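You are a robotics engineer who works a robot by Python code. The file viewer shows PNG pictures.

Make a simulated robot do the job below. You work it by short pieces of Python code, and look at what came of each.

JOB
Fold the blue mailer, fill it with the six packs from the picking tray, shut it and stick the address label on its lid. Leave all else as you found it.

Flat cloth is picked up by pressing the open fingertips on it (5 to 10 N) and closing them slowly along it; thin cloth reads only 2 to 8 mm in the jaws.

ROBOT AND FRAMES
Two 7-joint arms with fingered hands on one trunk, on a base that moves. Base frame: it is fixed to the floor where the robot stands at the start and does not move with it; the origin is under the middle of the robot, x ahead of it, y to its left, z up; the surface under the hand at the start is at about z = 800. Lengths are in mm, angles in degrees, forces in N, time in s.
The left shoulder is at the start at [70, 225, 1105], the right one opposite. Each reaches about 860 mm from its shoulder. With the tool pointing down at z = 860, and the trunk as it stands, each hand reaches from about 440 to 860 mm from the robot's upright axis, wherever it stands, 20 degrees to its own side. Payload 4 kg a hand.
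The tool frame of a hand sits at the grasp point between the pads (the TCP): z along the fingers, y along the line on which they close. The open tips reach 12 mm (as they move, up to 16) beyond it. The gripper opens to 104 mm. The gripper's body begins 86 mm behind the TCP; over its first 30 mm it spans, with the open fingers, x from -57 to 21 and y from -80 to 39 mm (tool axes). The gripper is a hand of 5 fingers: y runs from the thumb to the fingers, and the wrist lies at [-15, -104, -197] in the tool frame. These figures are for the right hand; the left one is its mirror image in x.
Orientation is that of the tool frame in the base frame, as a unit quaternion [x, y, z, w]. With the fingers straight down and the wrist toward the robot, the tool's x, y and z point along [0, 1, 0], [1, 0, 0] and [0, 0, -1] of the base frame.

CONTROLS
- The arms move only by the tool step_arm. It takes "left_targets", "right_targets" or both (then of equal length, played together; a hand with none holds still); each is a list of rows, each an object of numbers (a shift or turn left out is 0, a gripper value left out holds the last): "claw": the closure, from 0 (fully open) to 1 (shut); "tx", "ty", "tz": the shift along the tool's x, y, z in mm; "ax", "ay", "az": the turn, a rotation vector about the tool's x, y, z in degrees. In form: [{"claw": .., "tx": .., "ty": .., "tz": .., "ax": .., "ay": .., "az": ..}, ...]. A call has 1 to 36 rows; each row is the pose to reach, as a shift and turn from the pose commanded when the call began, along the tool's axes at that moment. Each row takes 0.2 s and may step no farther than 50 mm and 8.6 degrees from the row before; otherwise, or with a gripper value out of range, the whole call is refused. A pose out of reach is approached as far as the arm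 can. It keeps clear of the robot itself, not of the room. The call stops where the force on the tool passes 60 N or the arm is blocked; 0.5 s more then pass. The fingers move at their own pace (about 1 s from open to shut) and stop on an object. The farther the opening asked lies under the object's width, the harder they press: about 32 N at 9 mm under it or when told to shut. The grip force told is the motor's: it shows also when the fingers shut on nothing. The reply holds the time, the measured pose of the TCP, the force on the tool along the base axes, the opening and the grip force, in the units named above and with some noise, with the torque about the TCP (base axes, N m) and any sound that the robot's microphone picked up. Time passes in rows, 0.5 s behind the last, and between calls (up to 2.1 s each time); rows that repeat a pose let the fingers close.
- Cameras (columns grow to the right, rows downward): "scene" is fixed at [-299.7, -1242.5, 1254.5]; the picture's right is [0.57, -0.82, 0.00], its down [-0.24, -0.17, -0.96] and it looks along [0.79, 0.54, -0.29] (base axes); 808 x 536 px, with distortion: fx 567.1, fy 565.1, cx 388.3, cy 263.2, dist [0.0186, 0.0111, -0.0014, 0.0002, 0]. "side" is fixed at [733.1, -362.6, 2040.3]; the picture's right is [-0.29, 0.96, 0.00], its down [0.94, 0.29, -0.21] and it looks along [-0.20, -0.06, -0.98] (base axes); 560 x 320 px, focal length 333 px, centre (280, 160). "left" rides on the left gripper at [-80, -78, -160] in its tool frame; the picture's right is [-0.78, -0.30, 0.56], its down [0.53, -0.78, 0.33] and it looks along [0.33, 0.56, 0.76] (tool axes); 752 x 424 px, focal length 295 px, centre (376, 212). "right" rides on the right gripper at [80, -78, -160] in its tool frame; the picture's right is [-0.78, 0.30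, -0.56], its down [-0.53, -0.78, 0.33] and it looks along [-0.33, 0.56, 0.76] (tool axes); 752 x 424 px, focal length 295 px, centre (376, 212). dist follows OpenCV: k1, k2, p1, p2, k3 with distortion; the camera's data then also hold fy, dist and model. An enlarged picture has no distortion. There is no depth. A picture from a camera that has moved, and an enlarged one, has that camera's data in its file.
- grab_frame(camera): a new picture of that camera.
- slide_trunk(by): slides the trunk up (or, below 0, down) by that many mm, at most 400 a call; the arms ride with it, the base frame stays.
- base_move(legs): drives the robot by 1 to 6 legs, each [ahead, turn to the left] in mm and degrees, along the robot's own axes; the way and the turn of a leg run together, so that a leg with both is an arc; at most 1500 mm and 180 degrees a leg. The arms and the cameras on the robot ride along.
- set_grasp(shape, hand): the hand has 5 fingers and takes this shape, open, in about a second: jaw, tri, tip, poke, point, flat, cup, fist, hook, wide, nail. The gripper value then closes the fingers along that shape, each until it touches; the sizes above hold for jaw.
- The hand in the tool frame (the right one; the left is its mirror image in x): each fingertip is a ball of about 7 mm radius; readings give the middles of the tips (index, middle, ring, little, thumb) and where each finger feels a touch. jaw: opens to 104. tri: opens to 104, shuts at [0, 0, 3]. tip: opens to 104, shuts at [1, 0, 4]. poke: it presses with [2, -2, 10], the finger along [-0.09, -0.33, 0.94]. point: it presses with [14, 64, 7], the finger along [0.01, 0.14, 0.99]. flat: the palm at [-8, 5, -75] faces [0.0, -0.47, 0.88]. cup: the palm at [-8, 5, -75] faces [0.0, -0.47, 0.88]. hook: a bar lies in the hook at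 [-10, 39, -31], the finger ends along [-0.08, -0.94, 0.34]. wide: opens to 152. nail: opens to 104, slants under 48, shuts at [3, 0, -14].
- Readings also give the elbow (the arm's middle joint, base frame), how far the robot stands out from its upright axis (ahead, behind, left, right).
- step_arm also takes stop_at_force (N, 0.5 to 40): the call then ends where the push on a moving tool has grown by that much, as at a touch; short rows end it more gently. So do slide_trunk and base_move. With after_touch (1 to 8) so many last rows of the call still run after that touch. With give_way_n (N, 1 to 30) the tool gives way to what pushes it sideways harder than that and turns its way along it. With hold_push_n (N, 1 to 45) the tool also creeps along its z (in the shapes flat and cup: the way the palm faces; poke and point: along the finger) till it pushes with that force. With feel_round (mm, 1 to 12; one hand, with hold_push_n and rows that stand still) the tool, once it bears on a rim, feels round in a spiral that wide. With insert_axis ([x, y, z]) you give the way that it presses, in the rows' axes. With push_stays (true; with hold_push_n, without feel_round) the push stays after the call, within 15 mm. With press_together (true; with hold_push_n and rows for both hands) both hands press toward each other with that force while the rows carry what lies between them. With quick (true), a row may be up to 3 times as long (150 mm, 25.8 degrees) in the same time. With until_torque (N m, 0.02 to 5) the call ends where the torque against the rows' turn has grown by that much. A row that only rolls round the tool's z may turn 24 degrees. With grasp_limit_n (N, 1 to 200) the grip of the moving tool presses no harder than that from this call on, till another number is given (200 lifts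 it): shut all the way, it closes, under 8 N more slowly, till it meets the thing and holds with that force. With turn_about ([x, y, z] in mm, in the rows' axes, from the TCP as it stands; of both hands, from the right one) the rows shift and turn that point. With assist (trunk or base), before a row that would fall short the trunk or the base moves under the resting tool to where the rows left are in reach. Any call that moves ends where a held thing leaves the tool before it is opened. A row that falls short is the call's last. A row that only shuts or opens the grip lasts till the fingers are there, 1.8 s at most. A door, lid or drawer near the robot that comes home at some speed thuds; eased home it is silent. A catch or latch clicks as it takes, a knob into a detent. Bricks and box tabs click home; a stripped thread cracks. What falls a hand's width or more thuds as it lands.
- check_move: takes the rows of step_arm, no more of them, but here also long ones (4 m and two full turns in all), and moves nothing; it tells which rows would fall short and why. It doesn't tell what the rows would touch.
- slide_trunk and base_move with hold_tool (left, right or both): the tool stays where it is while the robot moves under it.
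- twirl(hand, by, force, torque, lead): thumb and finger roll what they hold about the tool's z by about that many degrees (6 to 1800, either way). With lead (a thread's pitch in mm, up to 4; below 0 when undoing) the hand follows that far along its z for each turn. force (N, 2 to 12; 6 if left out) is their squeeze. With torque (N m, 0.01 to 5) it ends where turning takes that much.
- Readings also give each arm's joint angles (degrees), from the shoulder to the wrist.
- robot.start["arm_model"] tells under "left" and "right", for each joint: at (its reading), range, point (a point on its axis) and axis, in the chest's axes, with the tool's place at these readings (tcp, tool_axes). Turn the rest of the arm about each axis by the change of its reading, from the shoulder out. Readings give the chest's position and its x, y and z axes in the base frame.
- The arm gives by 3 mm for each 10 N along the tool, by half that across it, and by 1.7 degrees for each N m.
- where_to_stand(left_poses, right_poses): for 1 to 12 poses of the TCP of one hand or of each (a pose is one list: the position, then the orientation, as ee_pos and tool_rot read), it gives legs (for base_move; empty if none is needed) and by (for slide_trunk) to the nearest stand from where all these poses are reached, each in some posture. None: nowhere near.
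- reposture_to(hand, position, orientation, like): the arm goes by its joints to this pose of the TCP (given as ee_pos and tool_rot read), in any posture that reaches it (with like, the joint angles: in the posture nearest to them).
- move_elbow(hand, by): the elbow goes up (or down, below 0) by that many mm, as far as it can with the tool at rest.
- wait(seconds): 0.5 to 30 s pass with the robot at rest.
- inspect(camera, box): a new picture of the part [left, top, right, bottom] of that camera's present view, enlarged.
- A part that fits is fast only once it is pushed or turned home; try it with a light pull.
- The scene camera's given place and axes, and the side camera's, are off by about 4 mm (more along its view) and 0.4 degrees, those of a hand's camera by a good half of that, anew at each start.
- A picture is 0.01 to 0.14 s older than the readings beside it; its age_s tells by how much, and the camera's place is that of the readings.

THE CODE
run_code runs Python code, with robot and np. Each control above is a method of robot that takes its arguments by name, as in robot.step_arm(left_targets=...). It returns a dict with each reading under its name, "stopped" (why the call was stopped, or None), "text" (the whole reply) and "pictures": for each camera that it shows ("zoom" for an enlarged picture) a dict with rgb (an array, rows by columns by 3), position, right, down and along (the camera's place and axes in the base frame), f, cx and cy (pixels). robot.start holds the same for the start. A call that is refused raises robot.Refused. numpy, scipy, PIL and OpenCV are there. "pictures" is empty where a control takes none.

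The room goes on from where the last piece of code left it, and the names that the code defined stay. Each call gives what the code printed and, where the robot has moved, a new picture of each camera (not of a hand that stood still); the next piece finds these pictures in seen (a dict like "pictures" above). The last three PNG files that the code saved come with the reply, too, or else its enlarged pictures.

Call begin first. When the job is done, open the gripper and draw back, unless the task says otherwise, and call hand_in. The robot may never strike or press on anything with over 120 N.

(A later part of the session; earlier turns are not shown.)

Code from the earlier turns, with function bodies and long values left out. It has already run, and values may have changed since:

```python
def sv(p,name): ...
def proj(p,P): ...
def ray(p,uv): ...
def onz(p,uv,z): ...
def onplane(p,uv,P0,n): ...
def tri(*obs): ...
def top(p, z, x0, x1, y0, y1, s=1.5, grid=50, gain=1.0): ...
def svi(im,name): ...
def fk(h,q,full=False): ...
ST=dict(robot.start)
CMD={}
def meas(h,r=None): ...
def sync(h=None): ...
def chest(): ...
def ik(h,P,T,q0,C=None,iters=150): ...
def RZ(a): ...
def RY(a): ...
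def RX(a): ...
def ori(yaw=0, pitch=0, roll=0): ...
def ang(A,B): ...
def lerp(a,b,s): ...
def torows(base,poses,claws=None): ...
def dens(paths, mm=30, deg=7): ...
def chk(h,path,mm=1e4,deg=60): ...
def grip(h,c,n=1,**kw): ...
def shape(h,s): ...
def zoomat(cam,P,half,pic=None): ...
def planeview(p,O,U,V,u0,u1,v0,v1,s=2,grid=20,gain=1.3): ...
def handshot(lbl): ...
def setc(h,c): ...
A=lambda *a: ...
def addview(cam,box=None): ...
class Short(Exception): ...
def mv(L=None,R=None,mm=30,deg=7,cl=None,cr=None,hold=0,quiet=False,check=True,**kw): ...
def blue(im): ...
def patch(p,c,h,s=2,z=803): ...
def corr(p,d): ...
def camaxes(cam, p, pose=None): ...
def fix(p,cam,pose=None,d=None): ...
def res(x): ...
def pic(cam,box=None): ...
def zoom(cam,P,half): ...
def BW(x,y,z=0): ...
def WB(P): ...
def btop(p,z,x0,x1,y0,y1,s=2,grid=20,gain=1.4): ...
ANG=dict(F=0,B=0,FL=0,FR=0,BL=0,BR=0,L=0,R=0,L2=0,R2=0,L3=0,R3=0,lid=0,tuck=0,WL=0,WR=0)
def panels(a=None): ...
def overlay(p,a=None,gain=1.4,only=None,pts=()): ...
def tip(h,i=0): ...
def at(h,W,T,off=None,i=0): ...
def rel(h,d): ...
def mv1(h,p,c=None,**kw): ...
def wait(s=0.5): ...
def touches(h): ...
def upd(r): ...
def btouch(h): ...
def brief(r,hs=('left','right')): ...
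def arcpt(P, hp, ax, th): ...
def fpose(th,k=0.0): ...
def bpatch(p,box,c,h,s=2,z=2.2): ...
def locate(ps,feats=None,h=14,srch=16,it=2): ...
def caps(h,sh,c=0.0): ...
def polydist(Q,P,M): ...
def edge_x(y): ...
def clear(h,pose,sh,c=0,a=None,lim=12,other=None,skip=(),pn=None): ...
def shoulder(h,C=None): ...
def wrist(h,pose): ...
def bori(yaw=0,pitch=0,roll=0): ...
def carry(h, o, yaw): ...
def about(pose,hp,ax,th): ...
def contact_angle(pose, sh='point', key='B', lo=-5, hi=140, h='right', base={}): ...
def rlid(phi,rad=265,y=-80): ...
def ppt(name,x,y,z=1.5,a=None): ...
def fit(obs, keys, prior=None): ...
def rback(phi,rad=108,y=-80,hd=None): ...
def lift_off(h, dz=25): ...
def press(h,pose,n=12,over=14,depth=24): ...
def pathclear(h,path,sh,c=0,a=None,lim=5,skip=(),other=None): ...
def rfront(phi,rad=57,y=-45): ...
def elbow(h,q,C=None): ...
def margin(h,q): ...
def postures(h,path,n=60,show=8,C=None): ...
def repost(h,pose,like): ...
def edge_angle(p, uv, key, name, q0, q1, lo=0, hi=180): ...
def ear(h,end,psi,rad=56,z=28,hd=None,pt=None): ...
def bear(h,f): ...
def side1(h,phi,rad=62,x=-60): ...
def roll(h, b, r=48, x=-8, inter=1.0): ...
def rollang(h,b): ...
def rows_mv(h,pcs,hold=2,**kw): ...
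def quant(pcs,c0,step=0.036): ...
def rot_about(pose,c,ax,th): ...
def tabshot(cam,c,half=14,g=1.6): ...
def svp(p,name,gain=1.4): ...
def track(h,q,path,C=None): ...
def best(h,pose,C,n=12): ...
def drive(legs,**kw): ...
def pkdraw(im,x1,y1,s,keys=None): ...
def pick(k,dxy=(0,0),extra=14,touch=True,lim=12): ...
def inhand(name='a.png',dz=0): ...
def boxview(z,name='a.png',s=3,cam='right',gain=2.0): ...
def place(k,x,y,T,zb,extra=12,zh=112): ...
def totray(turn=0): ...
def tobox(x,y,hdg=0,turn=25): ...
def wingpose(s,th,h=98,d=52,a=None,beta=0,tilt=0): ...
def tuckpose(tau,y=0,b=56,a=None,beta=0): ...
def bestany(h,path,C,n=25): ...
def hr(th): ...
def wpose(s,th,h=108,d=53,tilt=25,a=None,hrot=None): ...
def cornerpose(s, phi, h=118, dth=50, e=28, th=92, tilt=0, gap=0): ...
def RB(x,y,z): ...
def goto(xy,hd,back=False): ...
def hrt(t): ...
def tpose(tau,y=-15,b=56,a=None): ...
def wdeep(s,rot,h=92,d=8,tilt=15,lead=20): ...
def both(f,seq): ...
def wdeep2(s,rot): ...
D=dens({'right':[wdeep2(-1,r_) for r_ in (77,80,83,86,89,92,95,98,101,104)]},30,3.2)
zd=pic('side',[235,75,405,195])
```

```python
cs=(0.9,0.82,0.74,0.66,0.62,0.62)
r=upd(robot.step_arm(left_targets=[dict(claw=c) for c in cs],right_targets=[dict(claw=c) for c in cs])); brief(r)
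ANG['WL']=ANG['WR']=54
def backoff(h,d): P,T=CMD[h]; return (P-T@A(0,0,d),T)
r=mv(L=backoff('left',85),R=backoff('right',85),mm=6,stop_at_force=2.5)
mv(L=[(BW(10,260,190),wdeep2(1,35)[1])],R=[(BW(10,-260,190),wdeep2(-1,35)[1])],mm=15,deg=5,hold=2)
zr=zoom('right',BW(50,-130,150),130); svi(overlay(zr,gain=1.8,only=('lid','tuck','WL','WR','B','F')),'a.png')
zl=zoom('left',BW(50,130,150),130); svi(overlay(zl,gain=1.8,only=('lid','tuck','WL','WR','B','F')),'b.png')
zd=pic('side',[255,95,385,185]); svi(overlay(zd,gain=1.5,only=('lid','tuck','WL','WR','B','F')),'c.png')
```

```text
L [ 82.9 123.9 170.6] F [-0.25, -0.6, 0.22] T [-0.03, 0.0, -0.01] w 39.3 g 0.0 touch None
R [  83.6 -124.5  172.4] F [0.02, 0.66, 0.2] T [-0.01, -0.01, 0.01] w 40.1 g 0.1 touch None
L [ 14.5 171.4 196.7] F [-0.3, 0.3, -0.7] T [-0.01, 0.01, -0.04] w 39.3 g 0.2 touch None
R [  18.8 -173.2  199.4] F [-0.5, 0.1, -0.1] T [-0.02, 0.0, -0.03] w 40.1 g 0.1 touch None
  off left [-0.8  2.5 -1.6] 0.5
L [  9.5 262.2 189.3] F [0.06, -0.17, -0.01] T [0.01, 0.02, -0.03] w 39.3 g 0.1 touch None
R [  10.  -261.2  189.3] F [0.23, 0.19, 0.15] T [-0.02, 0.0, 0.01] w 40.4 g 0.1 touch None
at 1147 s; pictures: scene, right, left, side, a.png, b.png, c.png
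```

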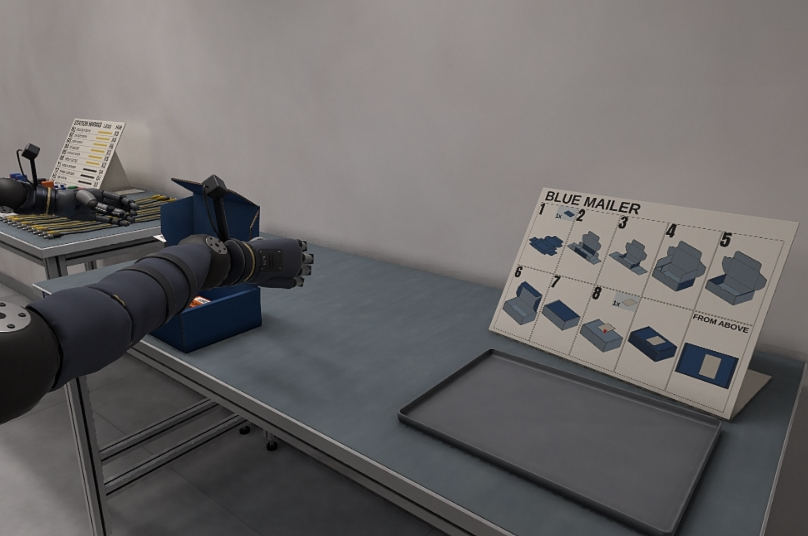

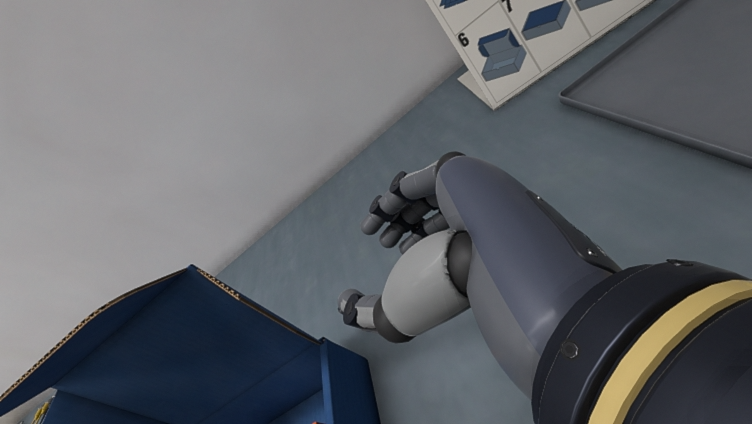

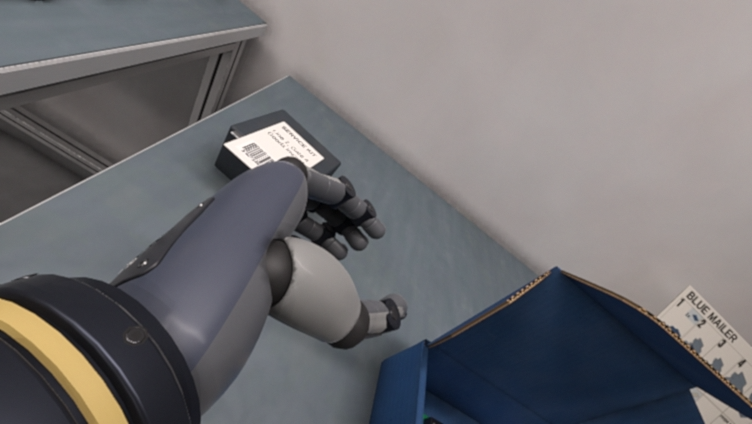

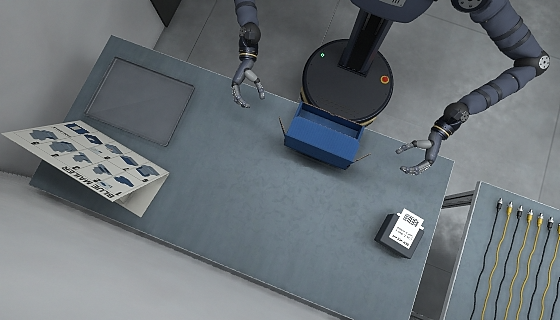

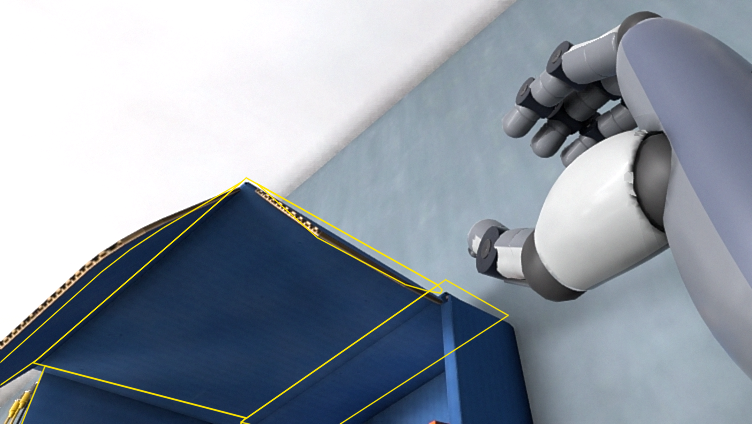

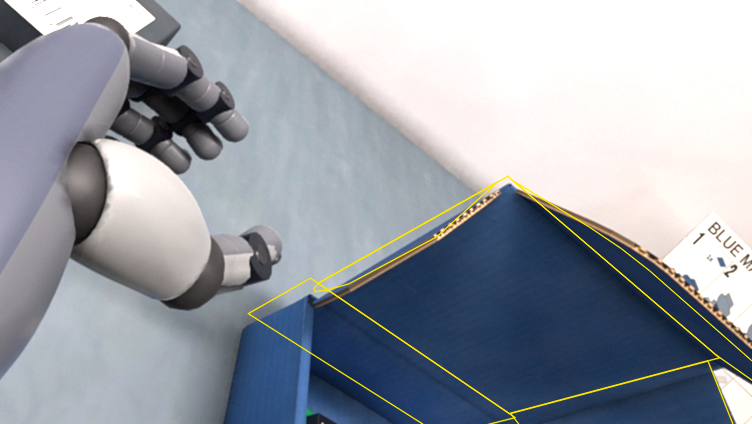

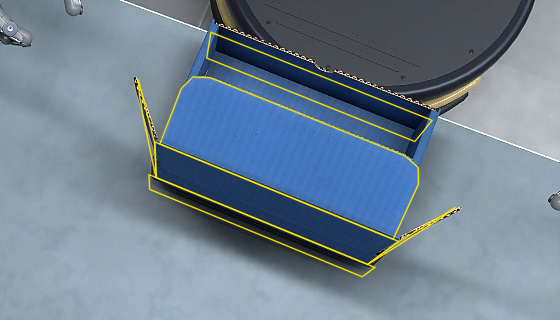

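```python
obs=[(zd,'F',(-159,-123,1.5),(216,23)),(zd,'F',(-159,123,1.5),(437,109)),(zd,'WR',(288,-182.5,1.5),(135,78)),(zd,'WL',(288,182.5,1.5),(461,208)),(zr,'lid',(319,-115,1.5),(246,183)),(zl,'lid',(319,115,1.5),(509,185)),
(zr,'B',(159,-123,1.5),(446,293)),(zl,'B',(159,123,1.5),(311,296)),(zr,'WR',(288,-182.5,1.5),(318,234)),(zl,'WL',(288,182.5,1.5),(435,237))]
zs=pic('scene',[110,130,420,356]); 
fit(obs,['x','y','yaw','lid','B','WL','WR'])
svi(overlay(zs,gain=1.8,only=('lid','tuck','WL','WR','B','F','R')),'a.png')
def cpose(s,phi,out=0,gap=0,h=112):
    (P,T),c=cornerpose(s,phi,h=h,dth=42,e=26,th=90)
    Rm=panels({'lid':phi})['lid'][1][:3,:3]
    return (P+Rm@A(0,s*out,-gap),T)
CC=cornerpose(-1,0,h=112,dth=42,e=26,th=90)[1]; print(CC)
l0=ANG['lid']
for h_,s in (('right',-1),('left',1)):
    path=[(BW(50,s*255,190),lerp(CMD[h_],cpose(s,l0),0.6)[1]),cpose(s,l0,110,10),cpose(s,l0,48,5)]
    print(pathclear(h_,[CMD[h_]]+path,'jaw',CC,lim=12),track(h_,np.array(ST[h_+'_joint angles']),[CMD[h_]]+path),track(h_,np.array(ST[h_+'_joint angles']),[CMD[h_]]+path+[cpose(s,l0),cpose(s,30),cpose(s,63)]))
print(ST['left_joint angles'],ST['right_joint angles'])
for ph in (l0,30,63): print(clear('right',cpose(-1,ph,-3),'jaw',CC,a={'lid':ph,'WR':94,'WL':94},lim=10))
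```

```text
{'x': 352.6, 'y': -307.5, 'yaw': -5.8, 'lid': -4.4, 'B': 87.7, 'WL': 49.3, 'WR': 49.8} res mm [2.4 1.9 2.5 2.2 0.7 1.9 0.7 2.6 0.1 0.8]
0.5358017409679388
{'thumb/WR': 11} (-99, array([  71.41507028,   15.4321058 , -114.2980494 ,    3.04709831,
         24.20442758,   99.58169738,  166.80585491])) (-99, array([  33.71681194,  -23.        , -106.49333795,    2.        ,
         19.39881936,  115.        ,  148.41291659]))
{'thumb/WL': 11} (-99, array([  73.38361084,   20.99433995, -110.23295335,   17.        ,
         20.02262753,   90.73406923,  164.31939009])) (-99, array([ 67.96169086,  41.4339971 , -99.03524497,  65.46415713,
        10.77781676,  65.76774071,  86.90112868]))
[15.4, 65.4, -29.8, 116.8, 11.7, -24.5, 135.8] [15.0, 66.3, -28.1, 113.8, 19.1, -20.7, 129.4]
{'ring/lid': 2, 'little/lid': 10, 'index/lid': 0, 'middle/lid': 0, 'thumb/WR': 1}
{'ring/lid': 2, 'little/lid': 10, 'index/lid': 0, 'middle/lid': 0, 'thumb/WR': 1}
{'ring/lid': 2, 'little/lid': 10, 'index/lid': 0, 'middle/lid': 0, 'thumb/WR': 1, 'thumb/R': 8, 'thumb/R2': 8, 'thumb/R3': 8}
at 1147 s; pictures: a.png
```

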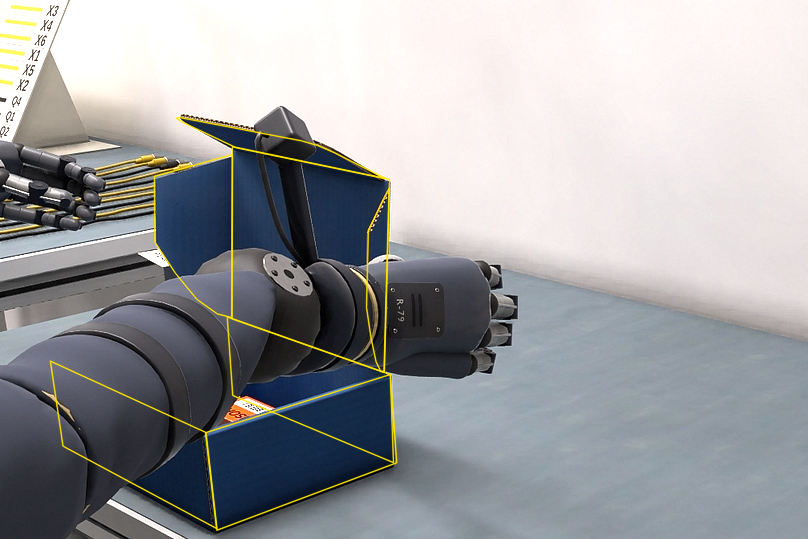

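```python
drive([[70,0]])
r=upd(robot.slide_trunk(by=-50,hold_tool='both')); sync('left'); sync('right'); brief(r)
print(ST['left_joint angles'],ST['right_joint angles'],ST['chest position'])
PP={}
for h_,s in (('right',-1),('left',1)):
    path=[cpose(s,l0,95,10),cpose(s,l0,50,5)]; PP[h_]=path
    print(pathclear(h_,[CMD[h_]]+path,'jaw',CC,lim=12),track(h_,np.array(ST[h_+'_joint angles']),[CMD[h_]]+path),track(h_,np.array(ST[h_+'_joint angles']),[CMD[h_]]+path+[cpose(s,l0),cpose(s,30),cpose(s,63)]))
D=dens({h_:PP[h_]+[cpose(s,l0),cpose(s,30),cpose(s,63)] for h_,s in (('right',-1),('left',1))},40,8)
print(len(D['left']),robot.check_move(left_targets=torows(CMD['left'],D['left']),right_targets=torows(CMD['right'],D['right']))['text'])
```

```text
[-132.9, -238.5, -7.0] None None
L [ 94.5 261.1 190.4] F [0.9, 0.2, -0.9] T [-0.02, -0.01, 0.0] w 39.3 g 0.0 touch None
R [  91.5 -260.7  190.1] F [-0.7, 0.7, -0.3] T [0.01, 0.01, 0.04] w 40.4 g 0.0 touch None
[23.1, 70.4, -31.7, 120.4, 20.8, -28.6, 134.1] [22.5, 71.1, -30.2, 117.5, 27.2, -25.0, 128.2] [-134.4, -241.0, 1134.5]
{} (4.1081423955319565, array([  93.61987975,   35.7150794 , -137.68576964,   55.05070085,
         37.80752105,   82.02128469,  152.62900105])) (4.1081423955319565, array([  89.05975125,   51.13917329, -125.50173759,   87.68734213,
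         26.59001458,   62.73769066,   76.03657205]))
{} (9.410962766193535, array([  93.93098055,   38.63153725, -133.89021989,   61.64368495,
         35.40317141,   75.40196077,  151.69898802])) (9.410962766193535, array([  85.50072182,   52.5633431 , -119.91482909,   91.45767027,
         25.06408725,   56.6601686 ,   76.12962547]))
23 every row is in reach
left fingertips at the last pose, as now bent (base frame): [[345.0, -215.0, 941.0], [360.0, -216.0, 933.0], [375.0, -216.0, 927.0], [394.0, -208.0, 927.0], [332.0, -182.0, 900.0]]
right fingertips at the last pose, as now bent (base frame): [[327.0, -397.0, 942.0], [342.0, -399.0, 933.0], [357.0, -404.0, 927.0], [373.0, -414.0, 928.0], [307.0, -427.0, 900.0]]
at 1150 s; pictures: scene, right, left, side
```

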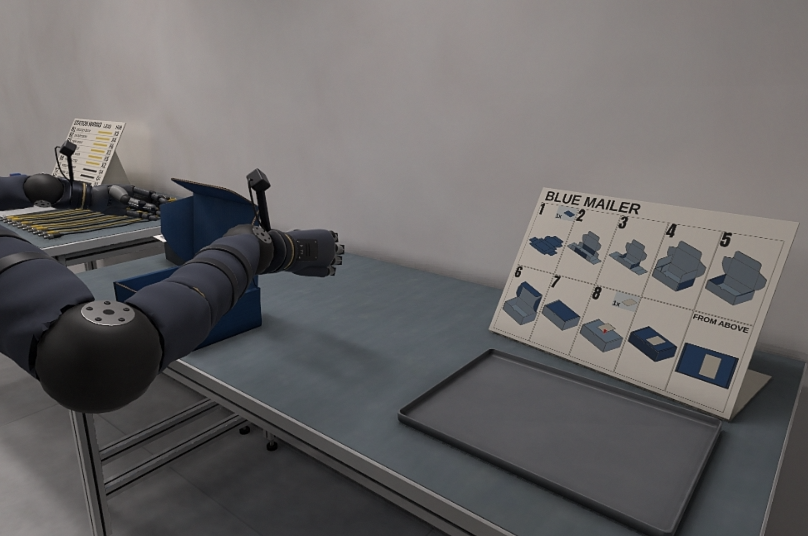

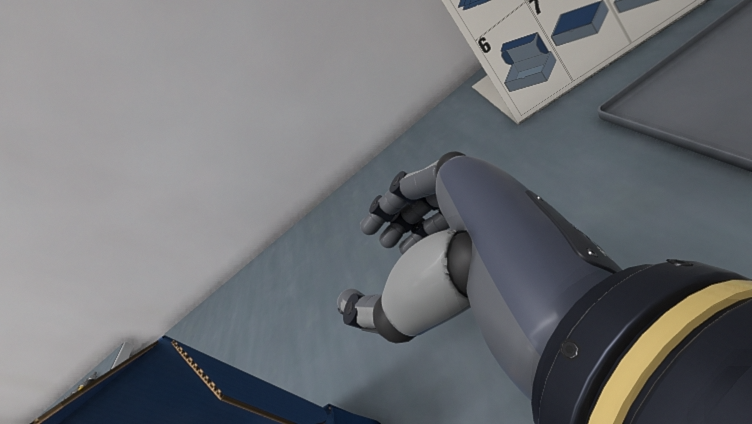

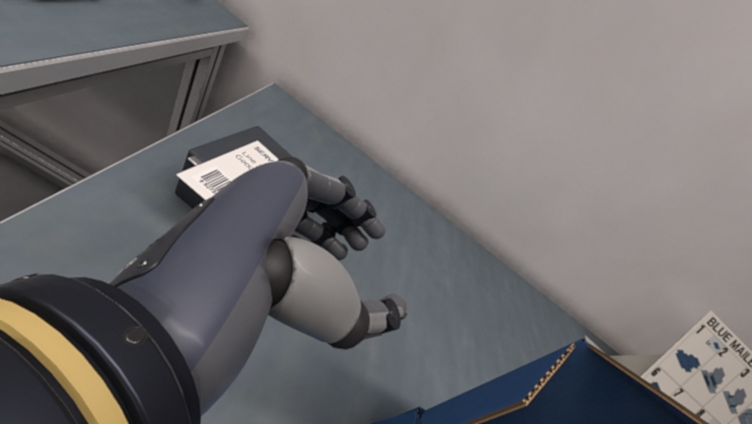

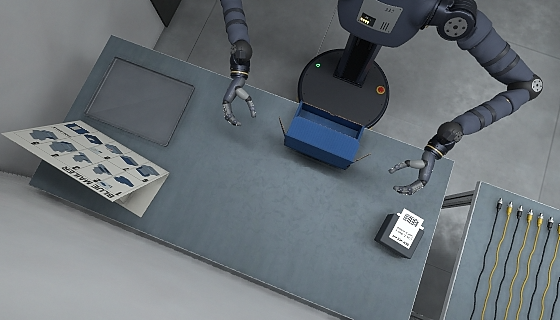

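```python
mv(L=cpose(1,l0,125,10),R=cpose(-1,l0,125,10),mm=10,deg=4,cl=CC,cr=CC,hold=3)
print(ST['left_joint angles'],ST['right_joint angles'],WB(ST['left_elbow']).round(),WB(ST['right_elbow']).round())
r=mv(L=cpose(1,l0,52,5),R=cpose(-1,l0,52,5),mm=6,hold=2,stop_at_force=2.5)
print(ST['left_joint angles'],ST['right_joint angles'])
D=dens({h_:[cpose(s,l0),cpose(s,20),cpose(s,40),cpose(s,63)] for h_,s in (('right',-1),('left',1))},40,8)
print(len(D['left']),robot.check_move(left_targets=torows(CMD['left'],D['left']),right_targets=torows(CMD['right'],D['right']))['text'])
zd=pic('side',[235,75,405,195]); svi(overlay(zd,gain=1.5,only=('WL','WR','F','lid')),'a.png')
```

```text
L [ 92.5 235.2 190.8] F [-0.08, 0.26, -0.09] T [0.03, 0.02, 0.0] w 47.6 g 0.1 touch None
R [  91.1 -235.9  190.3] F [-0.21, -0.29, 0.03] T [0.02, 0.0, -0.01] w 47.2 g 0.1 touch None
  off right [-2.1 -1.4 -0.4] 0.2
[49.4, 34.4, -24.3, 50.0, 130.0, -92.4, 10.3] [55.7, 32.7, -28.0, 38.4, 130.8, -98.8, 6.2] [-193.  417.  167.] [-185. -385.  188.]
L [ 86.5 162.4 190.7] F [-0.04, -0.21, -0.27] T [0.0, -0.01, 0.01] w 47.6 g 0.1 touch None
R [  86.7 -163.   190. ] F [0.25, 0.14, 0.1] T [0.01, -0.01, 0.01] w 47.2 g 0.0 touch None
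  off right [-1.5 -1.5 -1.3] 0.2
[45.1, 30.9, -24.7, 61.8, 127.4, -82.3, 15.1] [49.5, 31.4, -29.0, 54.7, 131.4, -86.5, 11.7]
12 every row is in reach
left fingertips at the last pose, as now bent (base frame): [[346.0, -218.0, 944.0], [362.0, -219.0, 937.0], [376.0, -219.0, 930.0], [394.0, -210.0, 930.0], [331.0, -179.0, 896.0]]
right fingertips at the last pose, as now bent (base frame): [[329.0, -395.0, 945.0], [344.0, -397.0, 936.0], [359.0, -401.0, 931.0], [375.0, -412.0, 930.0], [306.0, -430.0, 897.0]]
at 1159 s; pictures: scene, right, left, side, a.png
```

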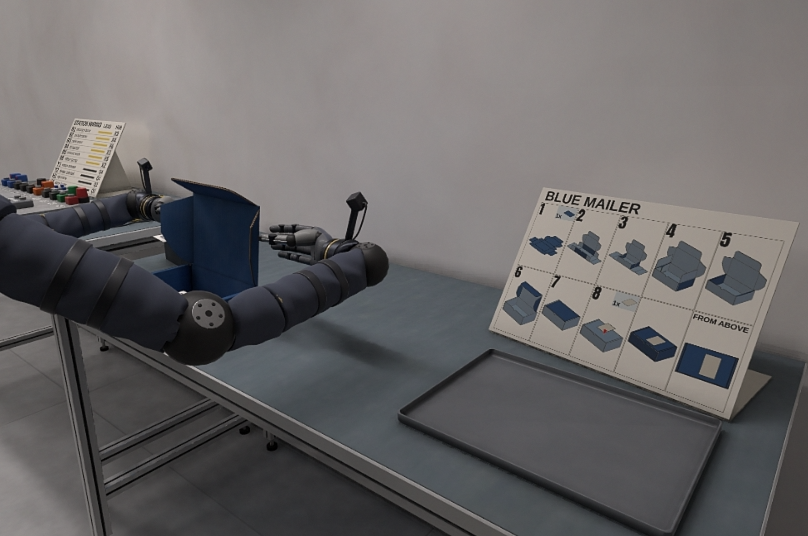

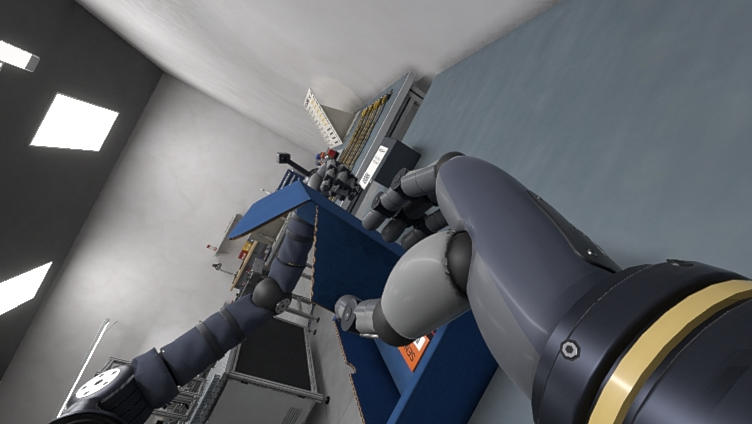

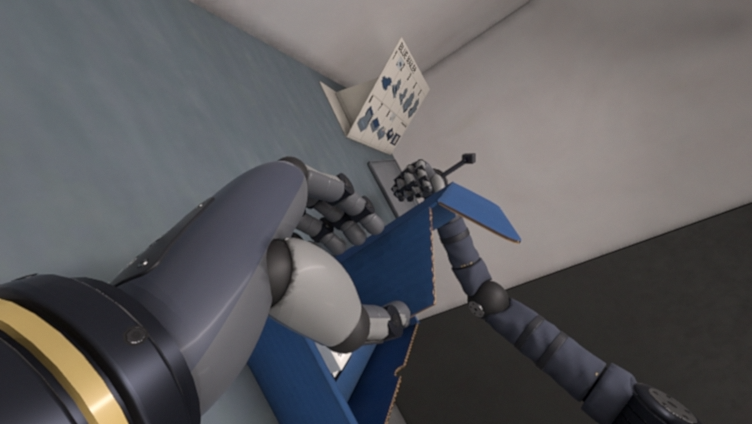

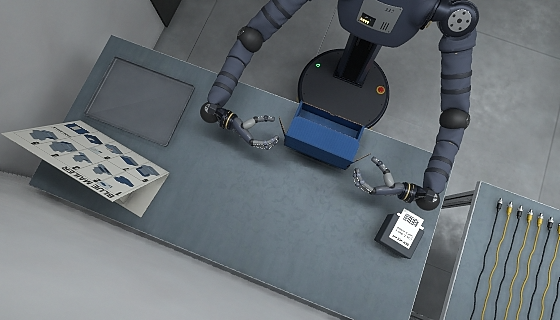

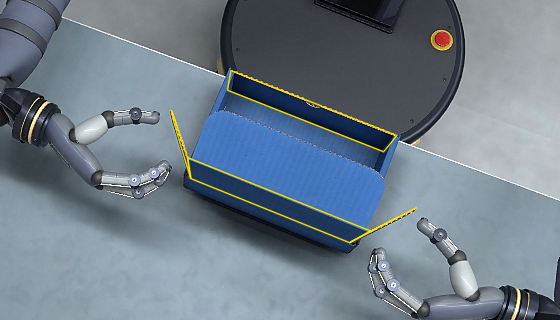

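```python
for o,gp in ((30,4),(12,3),(0,2)):
    mv(L=cpose(1,l0,o,gp),R=cpose(-1,l0,o,gp),mm=3,hold=2)
zd=pic('side',[255,95,385,185]); svi(overlay(zd,{'WL':90,'WR':90},gain=1.5,only=('F','lid')),'a.png')
zr=zoom('right',BW(60,-115,130),80); svi(overlay(zr,{'WL':90,'WR':90},gain=2,only=('WR','R3')),'b.png')
zl=zoom('left',BW(60,115,130),80); svi(overlay(zl,{'WL':90,'WR':90},gain=2,only=('WL','L3')),'c.png')
```

```text
L [ 85.9 138.9 191.5] F [0.1, 0.05, 0.11] T [0.03, 0.04, -0.01] w 48.4 g 0.2 touch None
R [  87.6 -139.6  191.2] F [-0.15, 0.33, -0.1] T [-0.01, -0.01, 0.01] w 47.2 g 0.0 touch None
L [ 85.3 121.  190.5] F [0.28, 1.02, -0.27] T [-0.03, -0.02, -0.04] w 48.5 g 0.1 touch [None, None, None, None, [50.7, 130.8, 197.3]]
R [  85.2 -122.2  192.5] F [0.07, -0.59, 0.04] T [-0.01, -0.03, 0.01] w 48.5 g 0.2 touch [None, None, None, None, [50.3, -132.6, 198.7]]
L [ 84.5 110.7 192.2] F [0.29, 2.1, 0.02] T [-0.01, -0.04, -0.08] w 48.9 g 0.1 touch [None, None, None, None, [56.0, 120.5, 195.7]]
R [  84.2 -110.6  191.9] F [-0.17, -1.78, -0.06] T [0.02, 0.0, 0.08] w 48.7 g 0.1 touch [None, None, None, None, [54.9, -120.7, 194.8]]
at 1166 s; pictures: scene, right, left, side, a.png, b.png, c.png
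```

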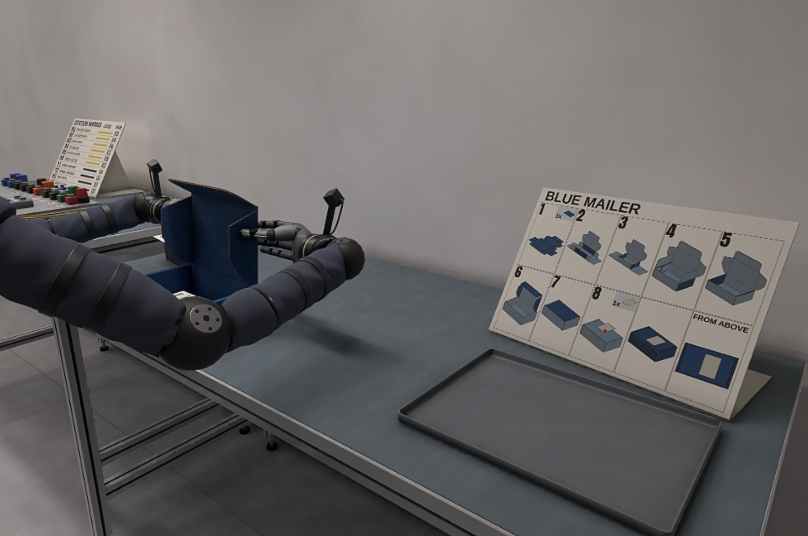

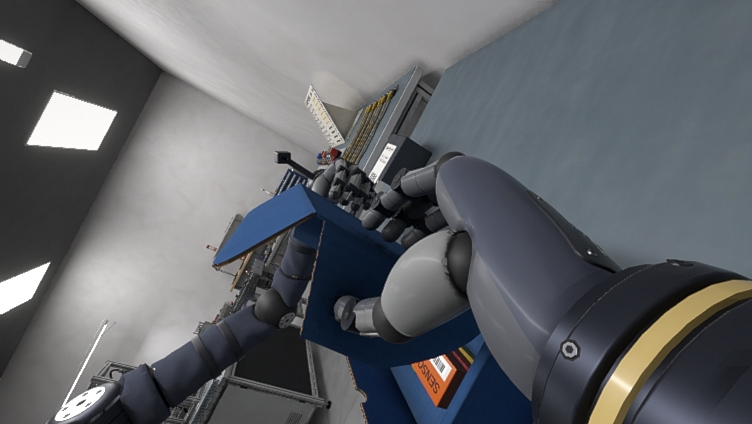

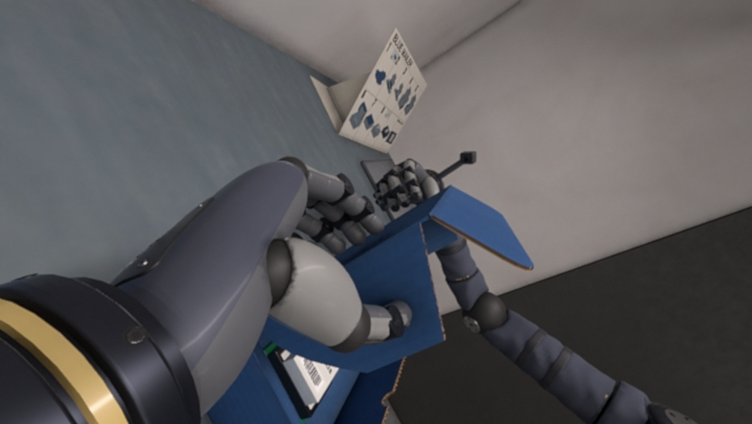

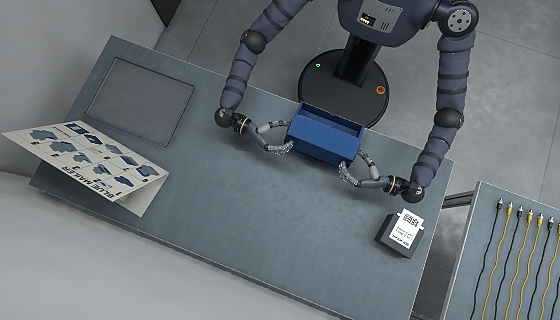

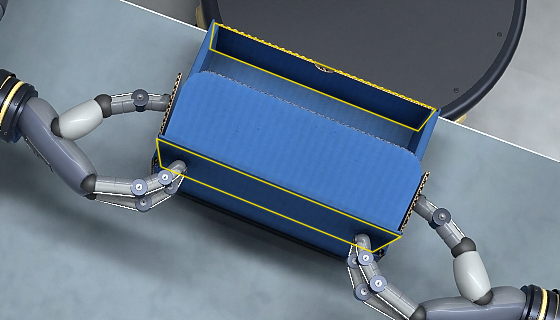

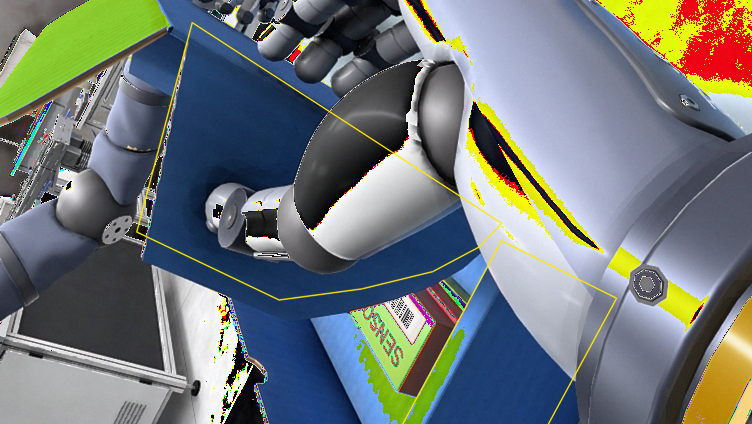

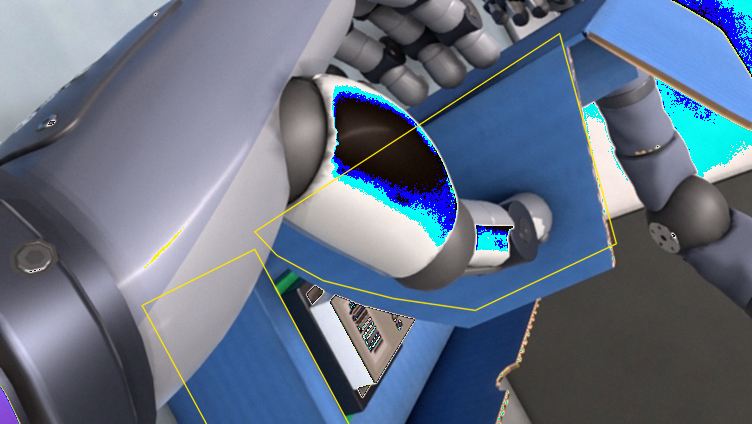

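```python
mv(L=cpose(1,l0,-7,1),R=cpose(-1,l0,-7,1),mm=2,hold=3)
print(ST['left_fingertips'],ST['right_fingertips'])
zd=pic('side',[275,95,375,175]); svi(overlay(zd,{'WL':90,'WR':90},gain=1.5,only=('F',)),'a.png')
zr=zoom('right',BW(60,-115,130),80); svp(zr,'b.png',1.8)
zl=zoom('left',BW(60,115,130),80); svp(zl,'c.png',1.8)
```

```text
L [ 83.6 102.6 190.2] F [0.26, 2.07, 0.58] T [0.0, 0.01, -0.05] w 47.7 g 0.0 touch [None, None, None, None, [56.5, 111.6, 193.0]]
R [  82.5 -104.5  192. ] F [-0.23, -2.1, -0.5] T [0.02, 0.01, 0.06] w 48.6 g 0.1 touch [None, None, None, None, [55.5, -114.4, 195.9]]
  off right [-1.8 -2.   0.2] 0.2
[[-5.8, 30.8, 3.9], [10.6, 31.0, 2.8], [27.3, 32.2, 0.8], [42.4, 33.5, -11.6], [0.3, -30.2, 2.9]] [[5.8, 30.7, 4.5], [-11.3, 31.3, 4.3], [-26.9, 31.1, 0.2], [-42.2, 32.5, -11.8], [0.3, -32.0, 3.6]]
at 1168 s; pictures: scene, right, left, side, a.png, b.png, c.png
```

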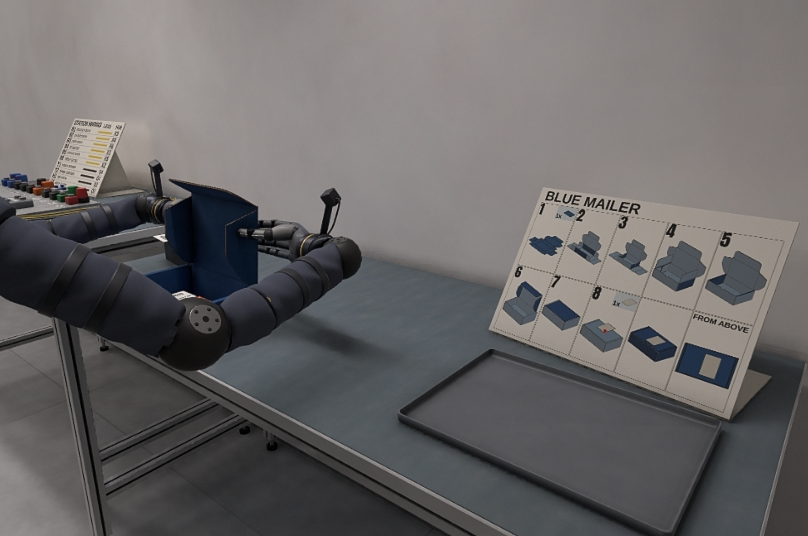

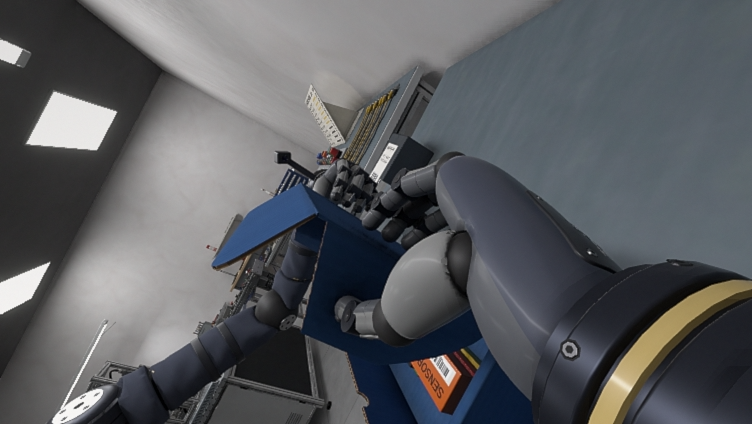

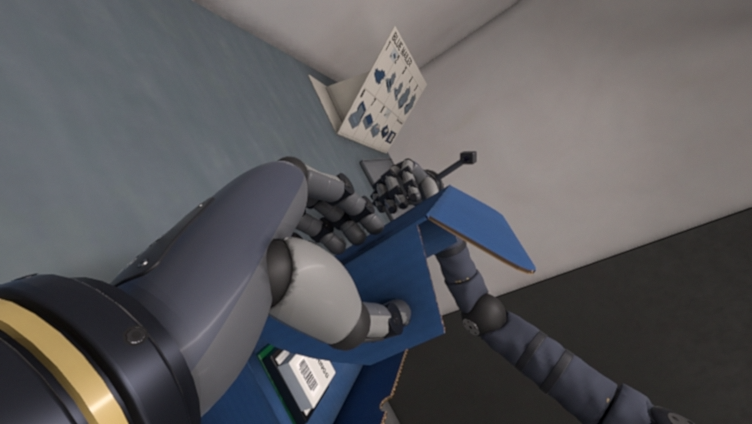

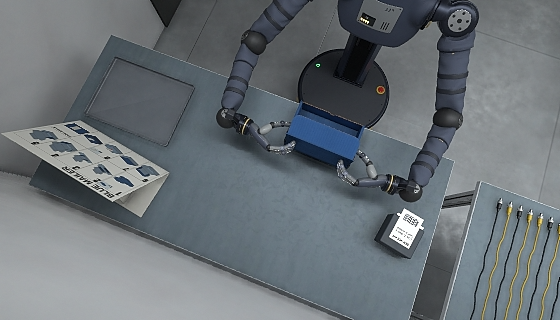

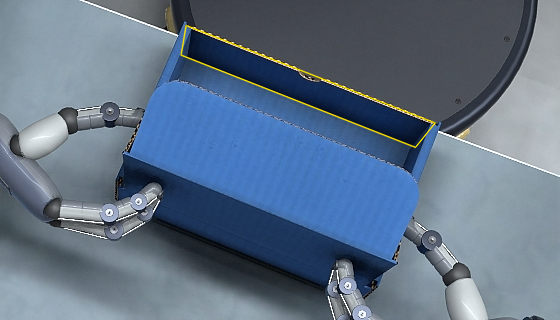

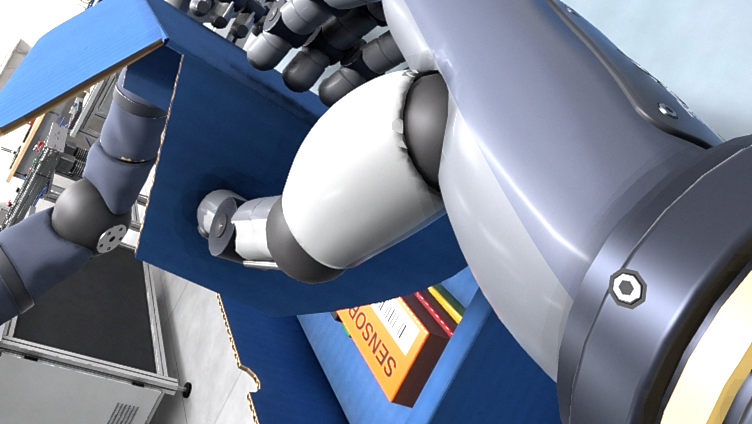

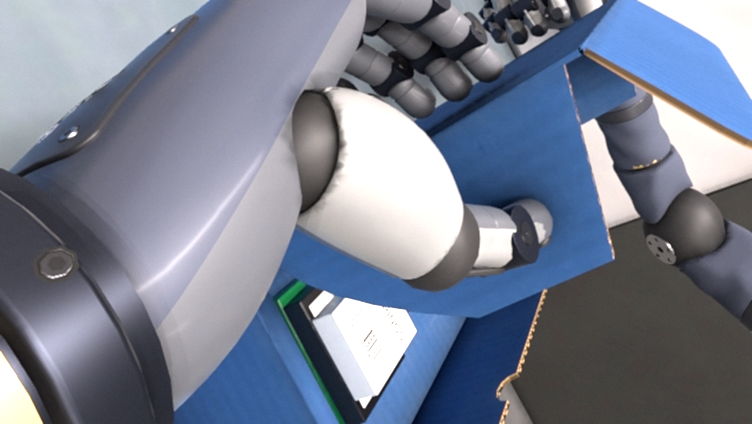

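```python
cp=lambda s,ph: cpose(s,ph,-6.5,0)
for seg in ((-1,2,5,8,11),(14,17,20),(23,26,30)):
    r=mv(**both(cp,seg),mm=5,deg=3,hold=2)
zr=zoom('right',BW(40,-115,100),80); svp(zr,'b.png',1.8)
zl=zoom('left',BW(40,115,100),80); svp(zl,'c.png',1.8)
zd=pic('side',[255,85,385,185]); svi(overlay(zd,{'WL':90,'WR':90,'lid':30},gain=1.5,only=('F','lid','tuck')),'a.png')
```

```text
L [ 51.8 103.2 187.3] F [0.62, 1.48, 1.03] T [0.0, 0.04, -0.07] w 49.3 g 0.0 touch [None, None, None, None, [24.6, 111.9, 182.8]]
R [  52.8 -105.2  188. ] F [0.04, -0.98, 1.03] T [-0.03, 0.04, 0.06] w 48.4 g 0.0 touch [None, None, None, None, [25.7, -114.3, 184.6]]
L [ 34.4 103.2 181.6] F [1.24, 1.11, 0.5] T [0.01, 0.02, 0.03] w 48.8 g 0.1 touch [[49.4, 81.5, 193.9], None, None, None, [7.8, 112.6, 173.6]]
R [  36.9 -104.7  181.4] F [-0.35, -1.45, 0.65] T [-0.04, 0.02, 0.04] w 47.6 g 0.1 touch [None, None, None, None, [10.8, -113.1, 171.4]]
L [ 18.8 103.5 171. ] F [1.04, 1.28, 2.0] T [0.0, 0.03, -0.03] w 49.2 g 0.1 touch [[32.4, 83.0, 185.0], None, None, None, [-6.7, 113.0, 159.3]]
R [  18.9 -103.   172.1] F [0.09, -1.56, 0.83] T [-0.02, 0.05, 0.05] w 48.7 g 0.0 touch [None, None, None, None, [-5.7, -112.4, 159.8]]
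at 1175 s; pictures: scene, right, left, side, b.png, c.png, a.png
```

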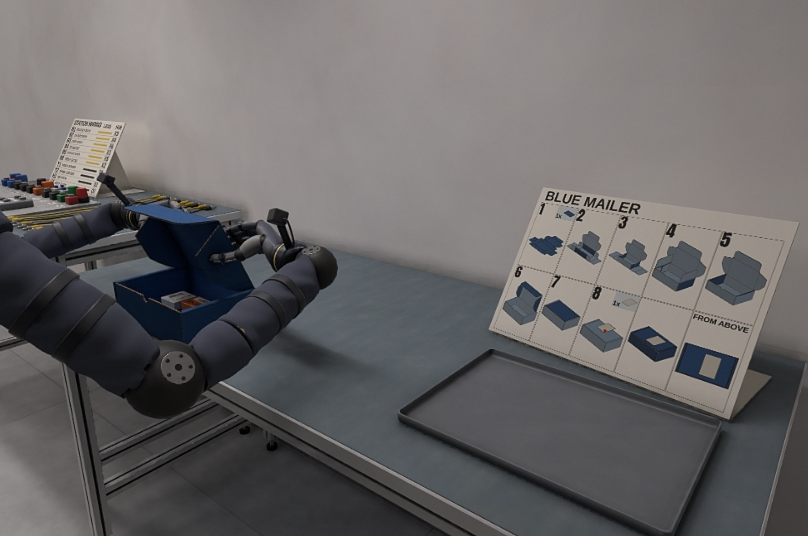

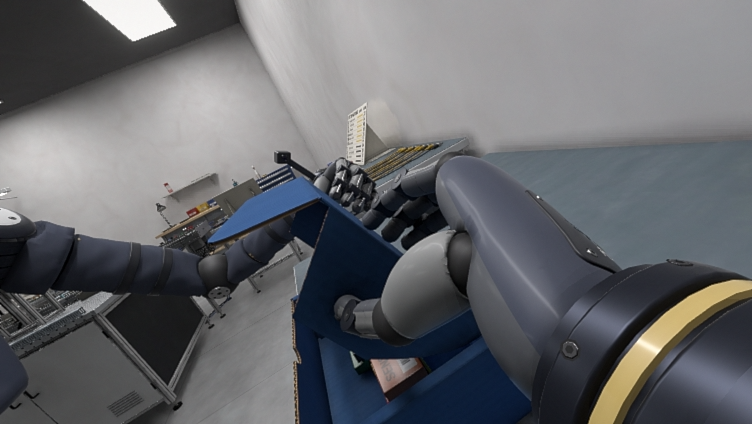

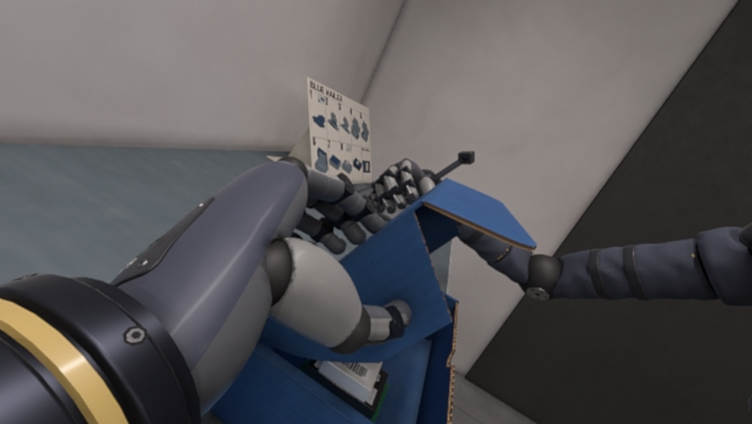

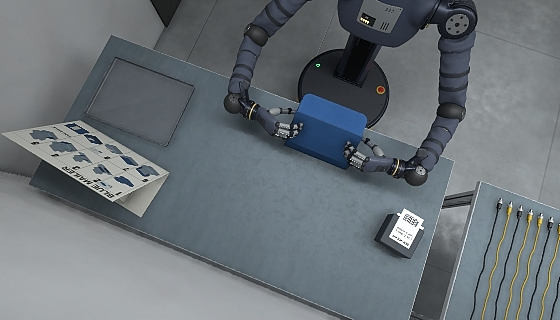

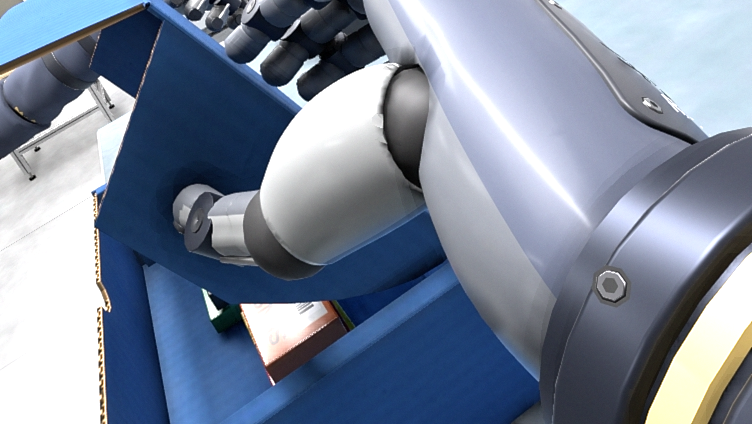

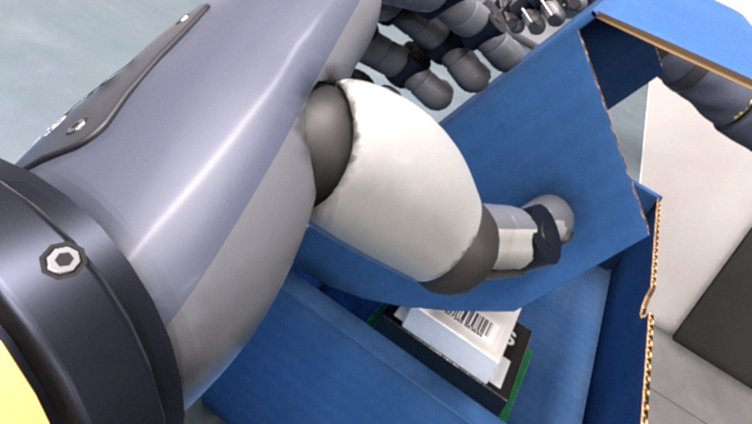

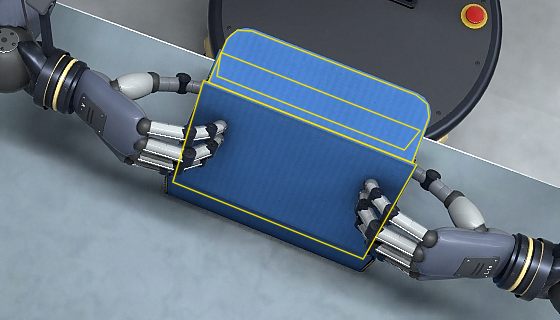

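```python
for seg in ((33,36,39,42),(45,48,51),(54,57),(60,62)):
    r=mv(**both(cp,seg),mm=5,deg=3,hold=2)
    if max(np.linalg.norm(r[h_+'_wrist_force']) for h_ in ('left','right'))>6: print('force'); break
zr=zoom('right',BW(0,-115,90),90); svp(zr,'b.png',1.8)
zl=zoom('left',BW(0,115,90),90); svp(zl,'c.png',1.8)
zd=pic('side',[255,75,385,175]); svi(overlay(zd,{'WL':90,'WR':90,'lid':seg[-1]},gain=1.5,only=('lid','tuck')),'a.png')
print(WB(ST['left_elbow']),WB(ST['right_elbow']))
```

```text
L [  0.4 103.4 155.3] F [0.71, 0.68, 1.81] T [0.0, -0.02, -0.01] w 48.8 g 0.1 touch [[10.1, 83.7, 170.8], None, None, None, [-21.1, 112.6, 137.8]]
R [   1.1 -104.2  155.7] F [0.23, -1.22, 0.37] T [0.02, 0.02, 0.0] w 48.8 g 0.0 touch [[10.3, -82.1, 172.5], None, None, None, [-19.5, -113.3, 137.8]]
L [ -9.7 103.4 141.6] F [0.59, 1.12, 2.05] T [-0.05, 0.06, 0.04] w 48.4 g 0.0 touch [[-2.2, 82.5, 158.8], None, None, None, [-28.3, 112.4, 120.4]]
R [ -10.2 -104.6  141.5] F [-0.21, -1.15, 0.19] T [-0.03, -0.01, 0.05] w 49.1 g 0.0 touch [[-3.7, -84.0, 159.7], None, None, None, [-29.4, -114.6, 119.9]]
L [-16.9 104.  132.4] F [1.11, 0.85, 1.09] T [-0.03, -0.02, 0.02] w 49.0 g 0.0 touch [[-11.0, 83.4, 150.0], None, None, None, [-32.3, 113.8, 109.5]]
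R [ -16.5 -104.6  131.1] F [-0.14, -1.53, 0.68] T [-0.02, 0.01, 0.02] w 48.6 g 0.0 touch [[-12.2, -84.2, 149.7], None, None, None, [-32.6, -113.6, 108.1]]
L [-20.8 104.3 122.4] F [0.25, 1.49, 1.5] T [0.0, 0.01, -0.04] w 49.0 g 0.1 touch [[-17.3, 83.7, 140.8], None, None, None, [-34.7, 113.4, 99.1]]
R [ -19.9 -104.6  123.7] F [-0.06, -1.3, 0.85] T [0.02, 0.01, 0.02] w 48.7 g 0.1 touch [[-16.5, -84.2, 141.7], None, None, None, [-33.8, -113.5, 99.7]]
[-291.71815062  389.12535705   65.        ] [-295.36781182 -379.04837979   77.7       ]
at 1183 s; pictures: scene, right, left, side, b.png, c.png, a.png
```

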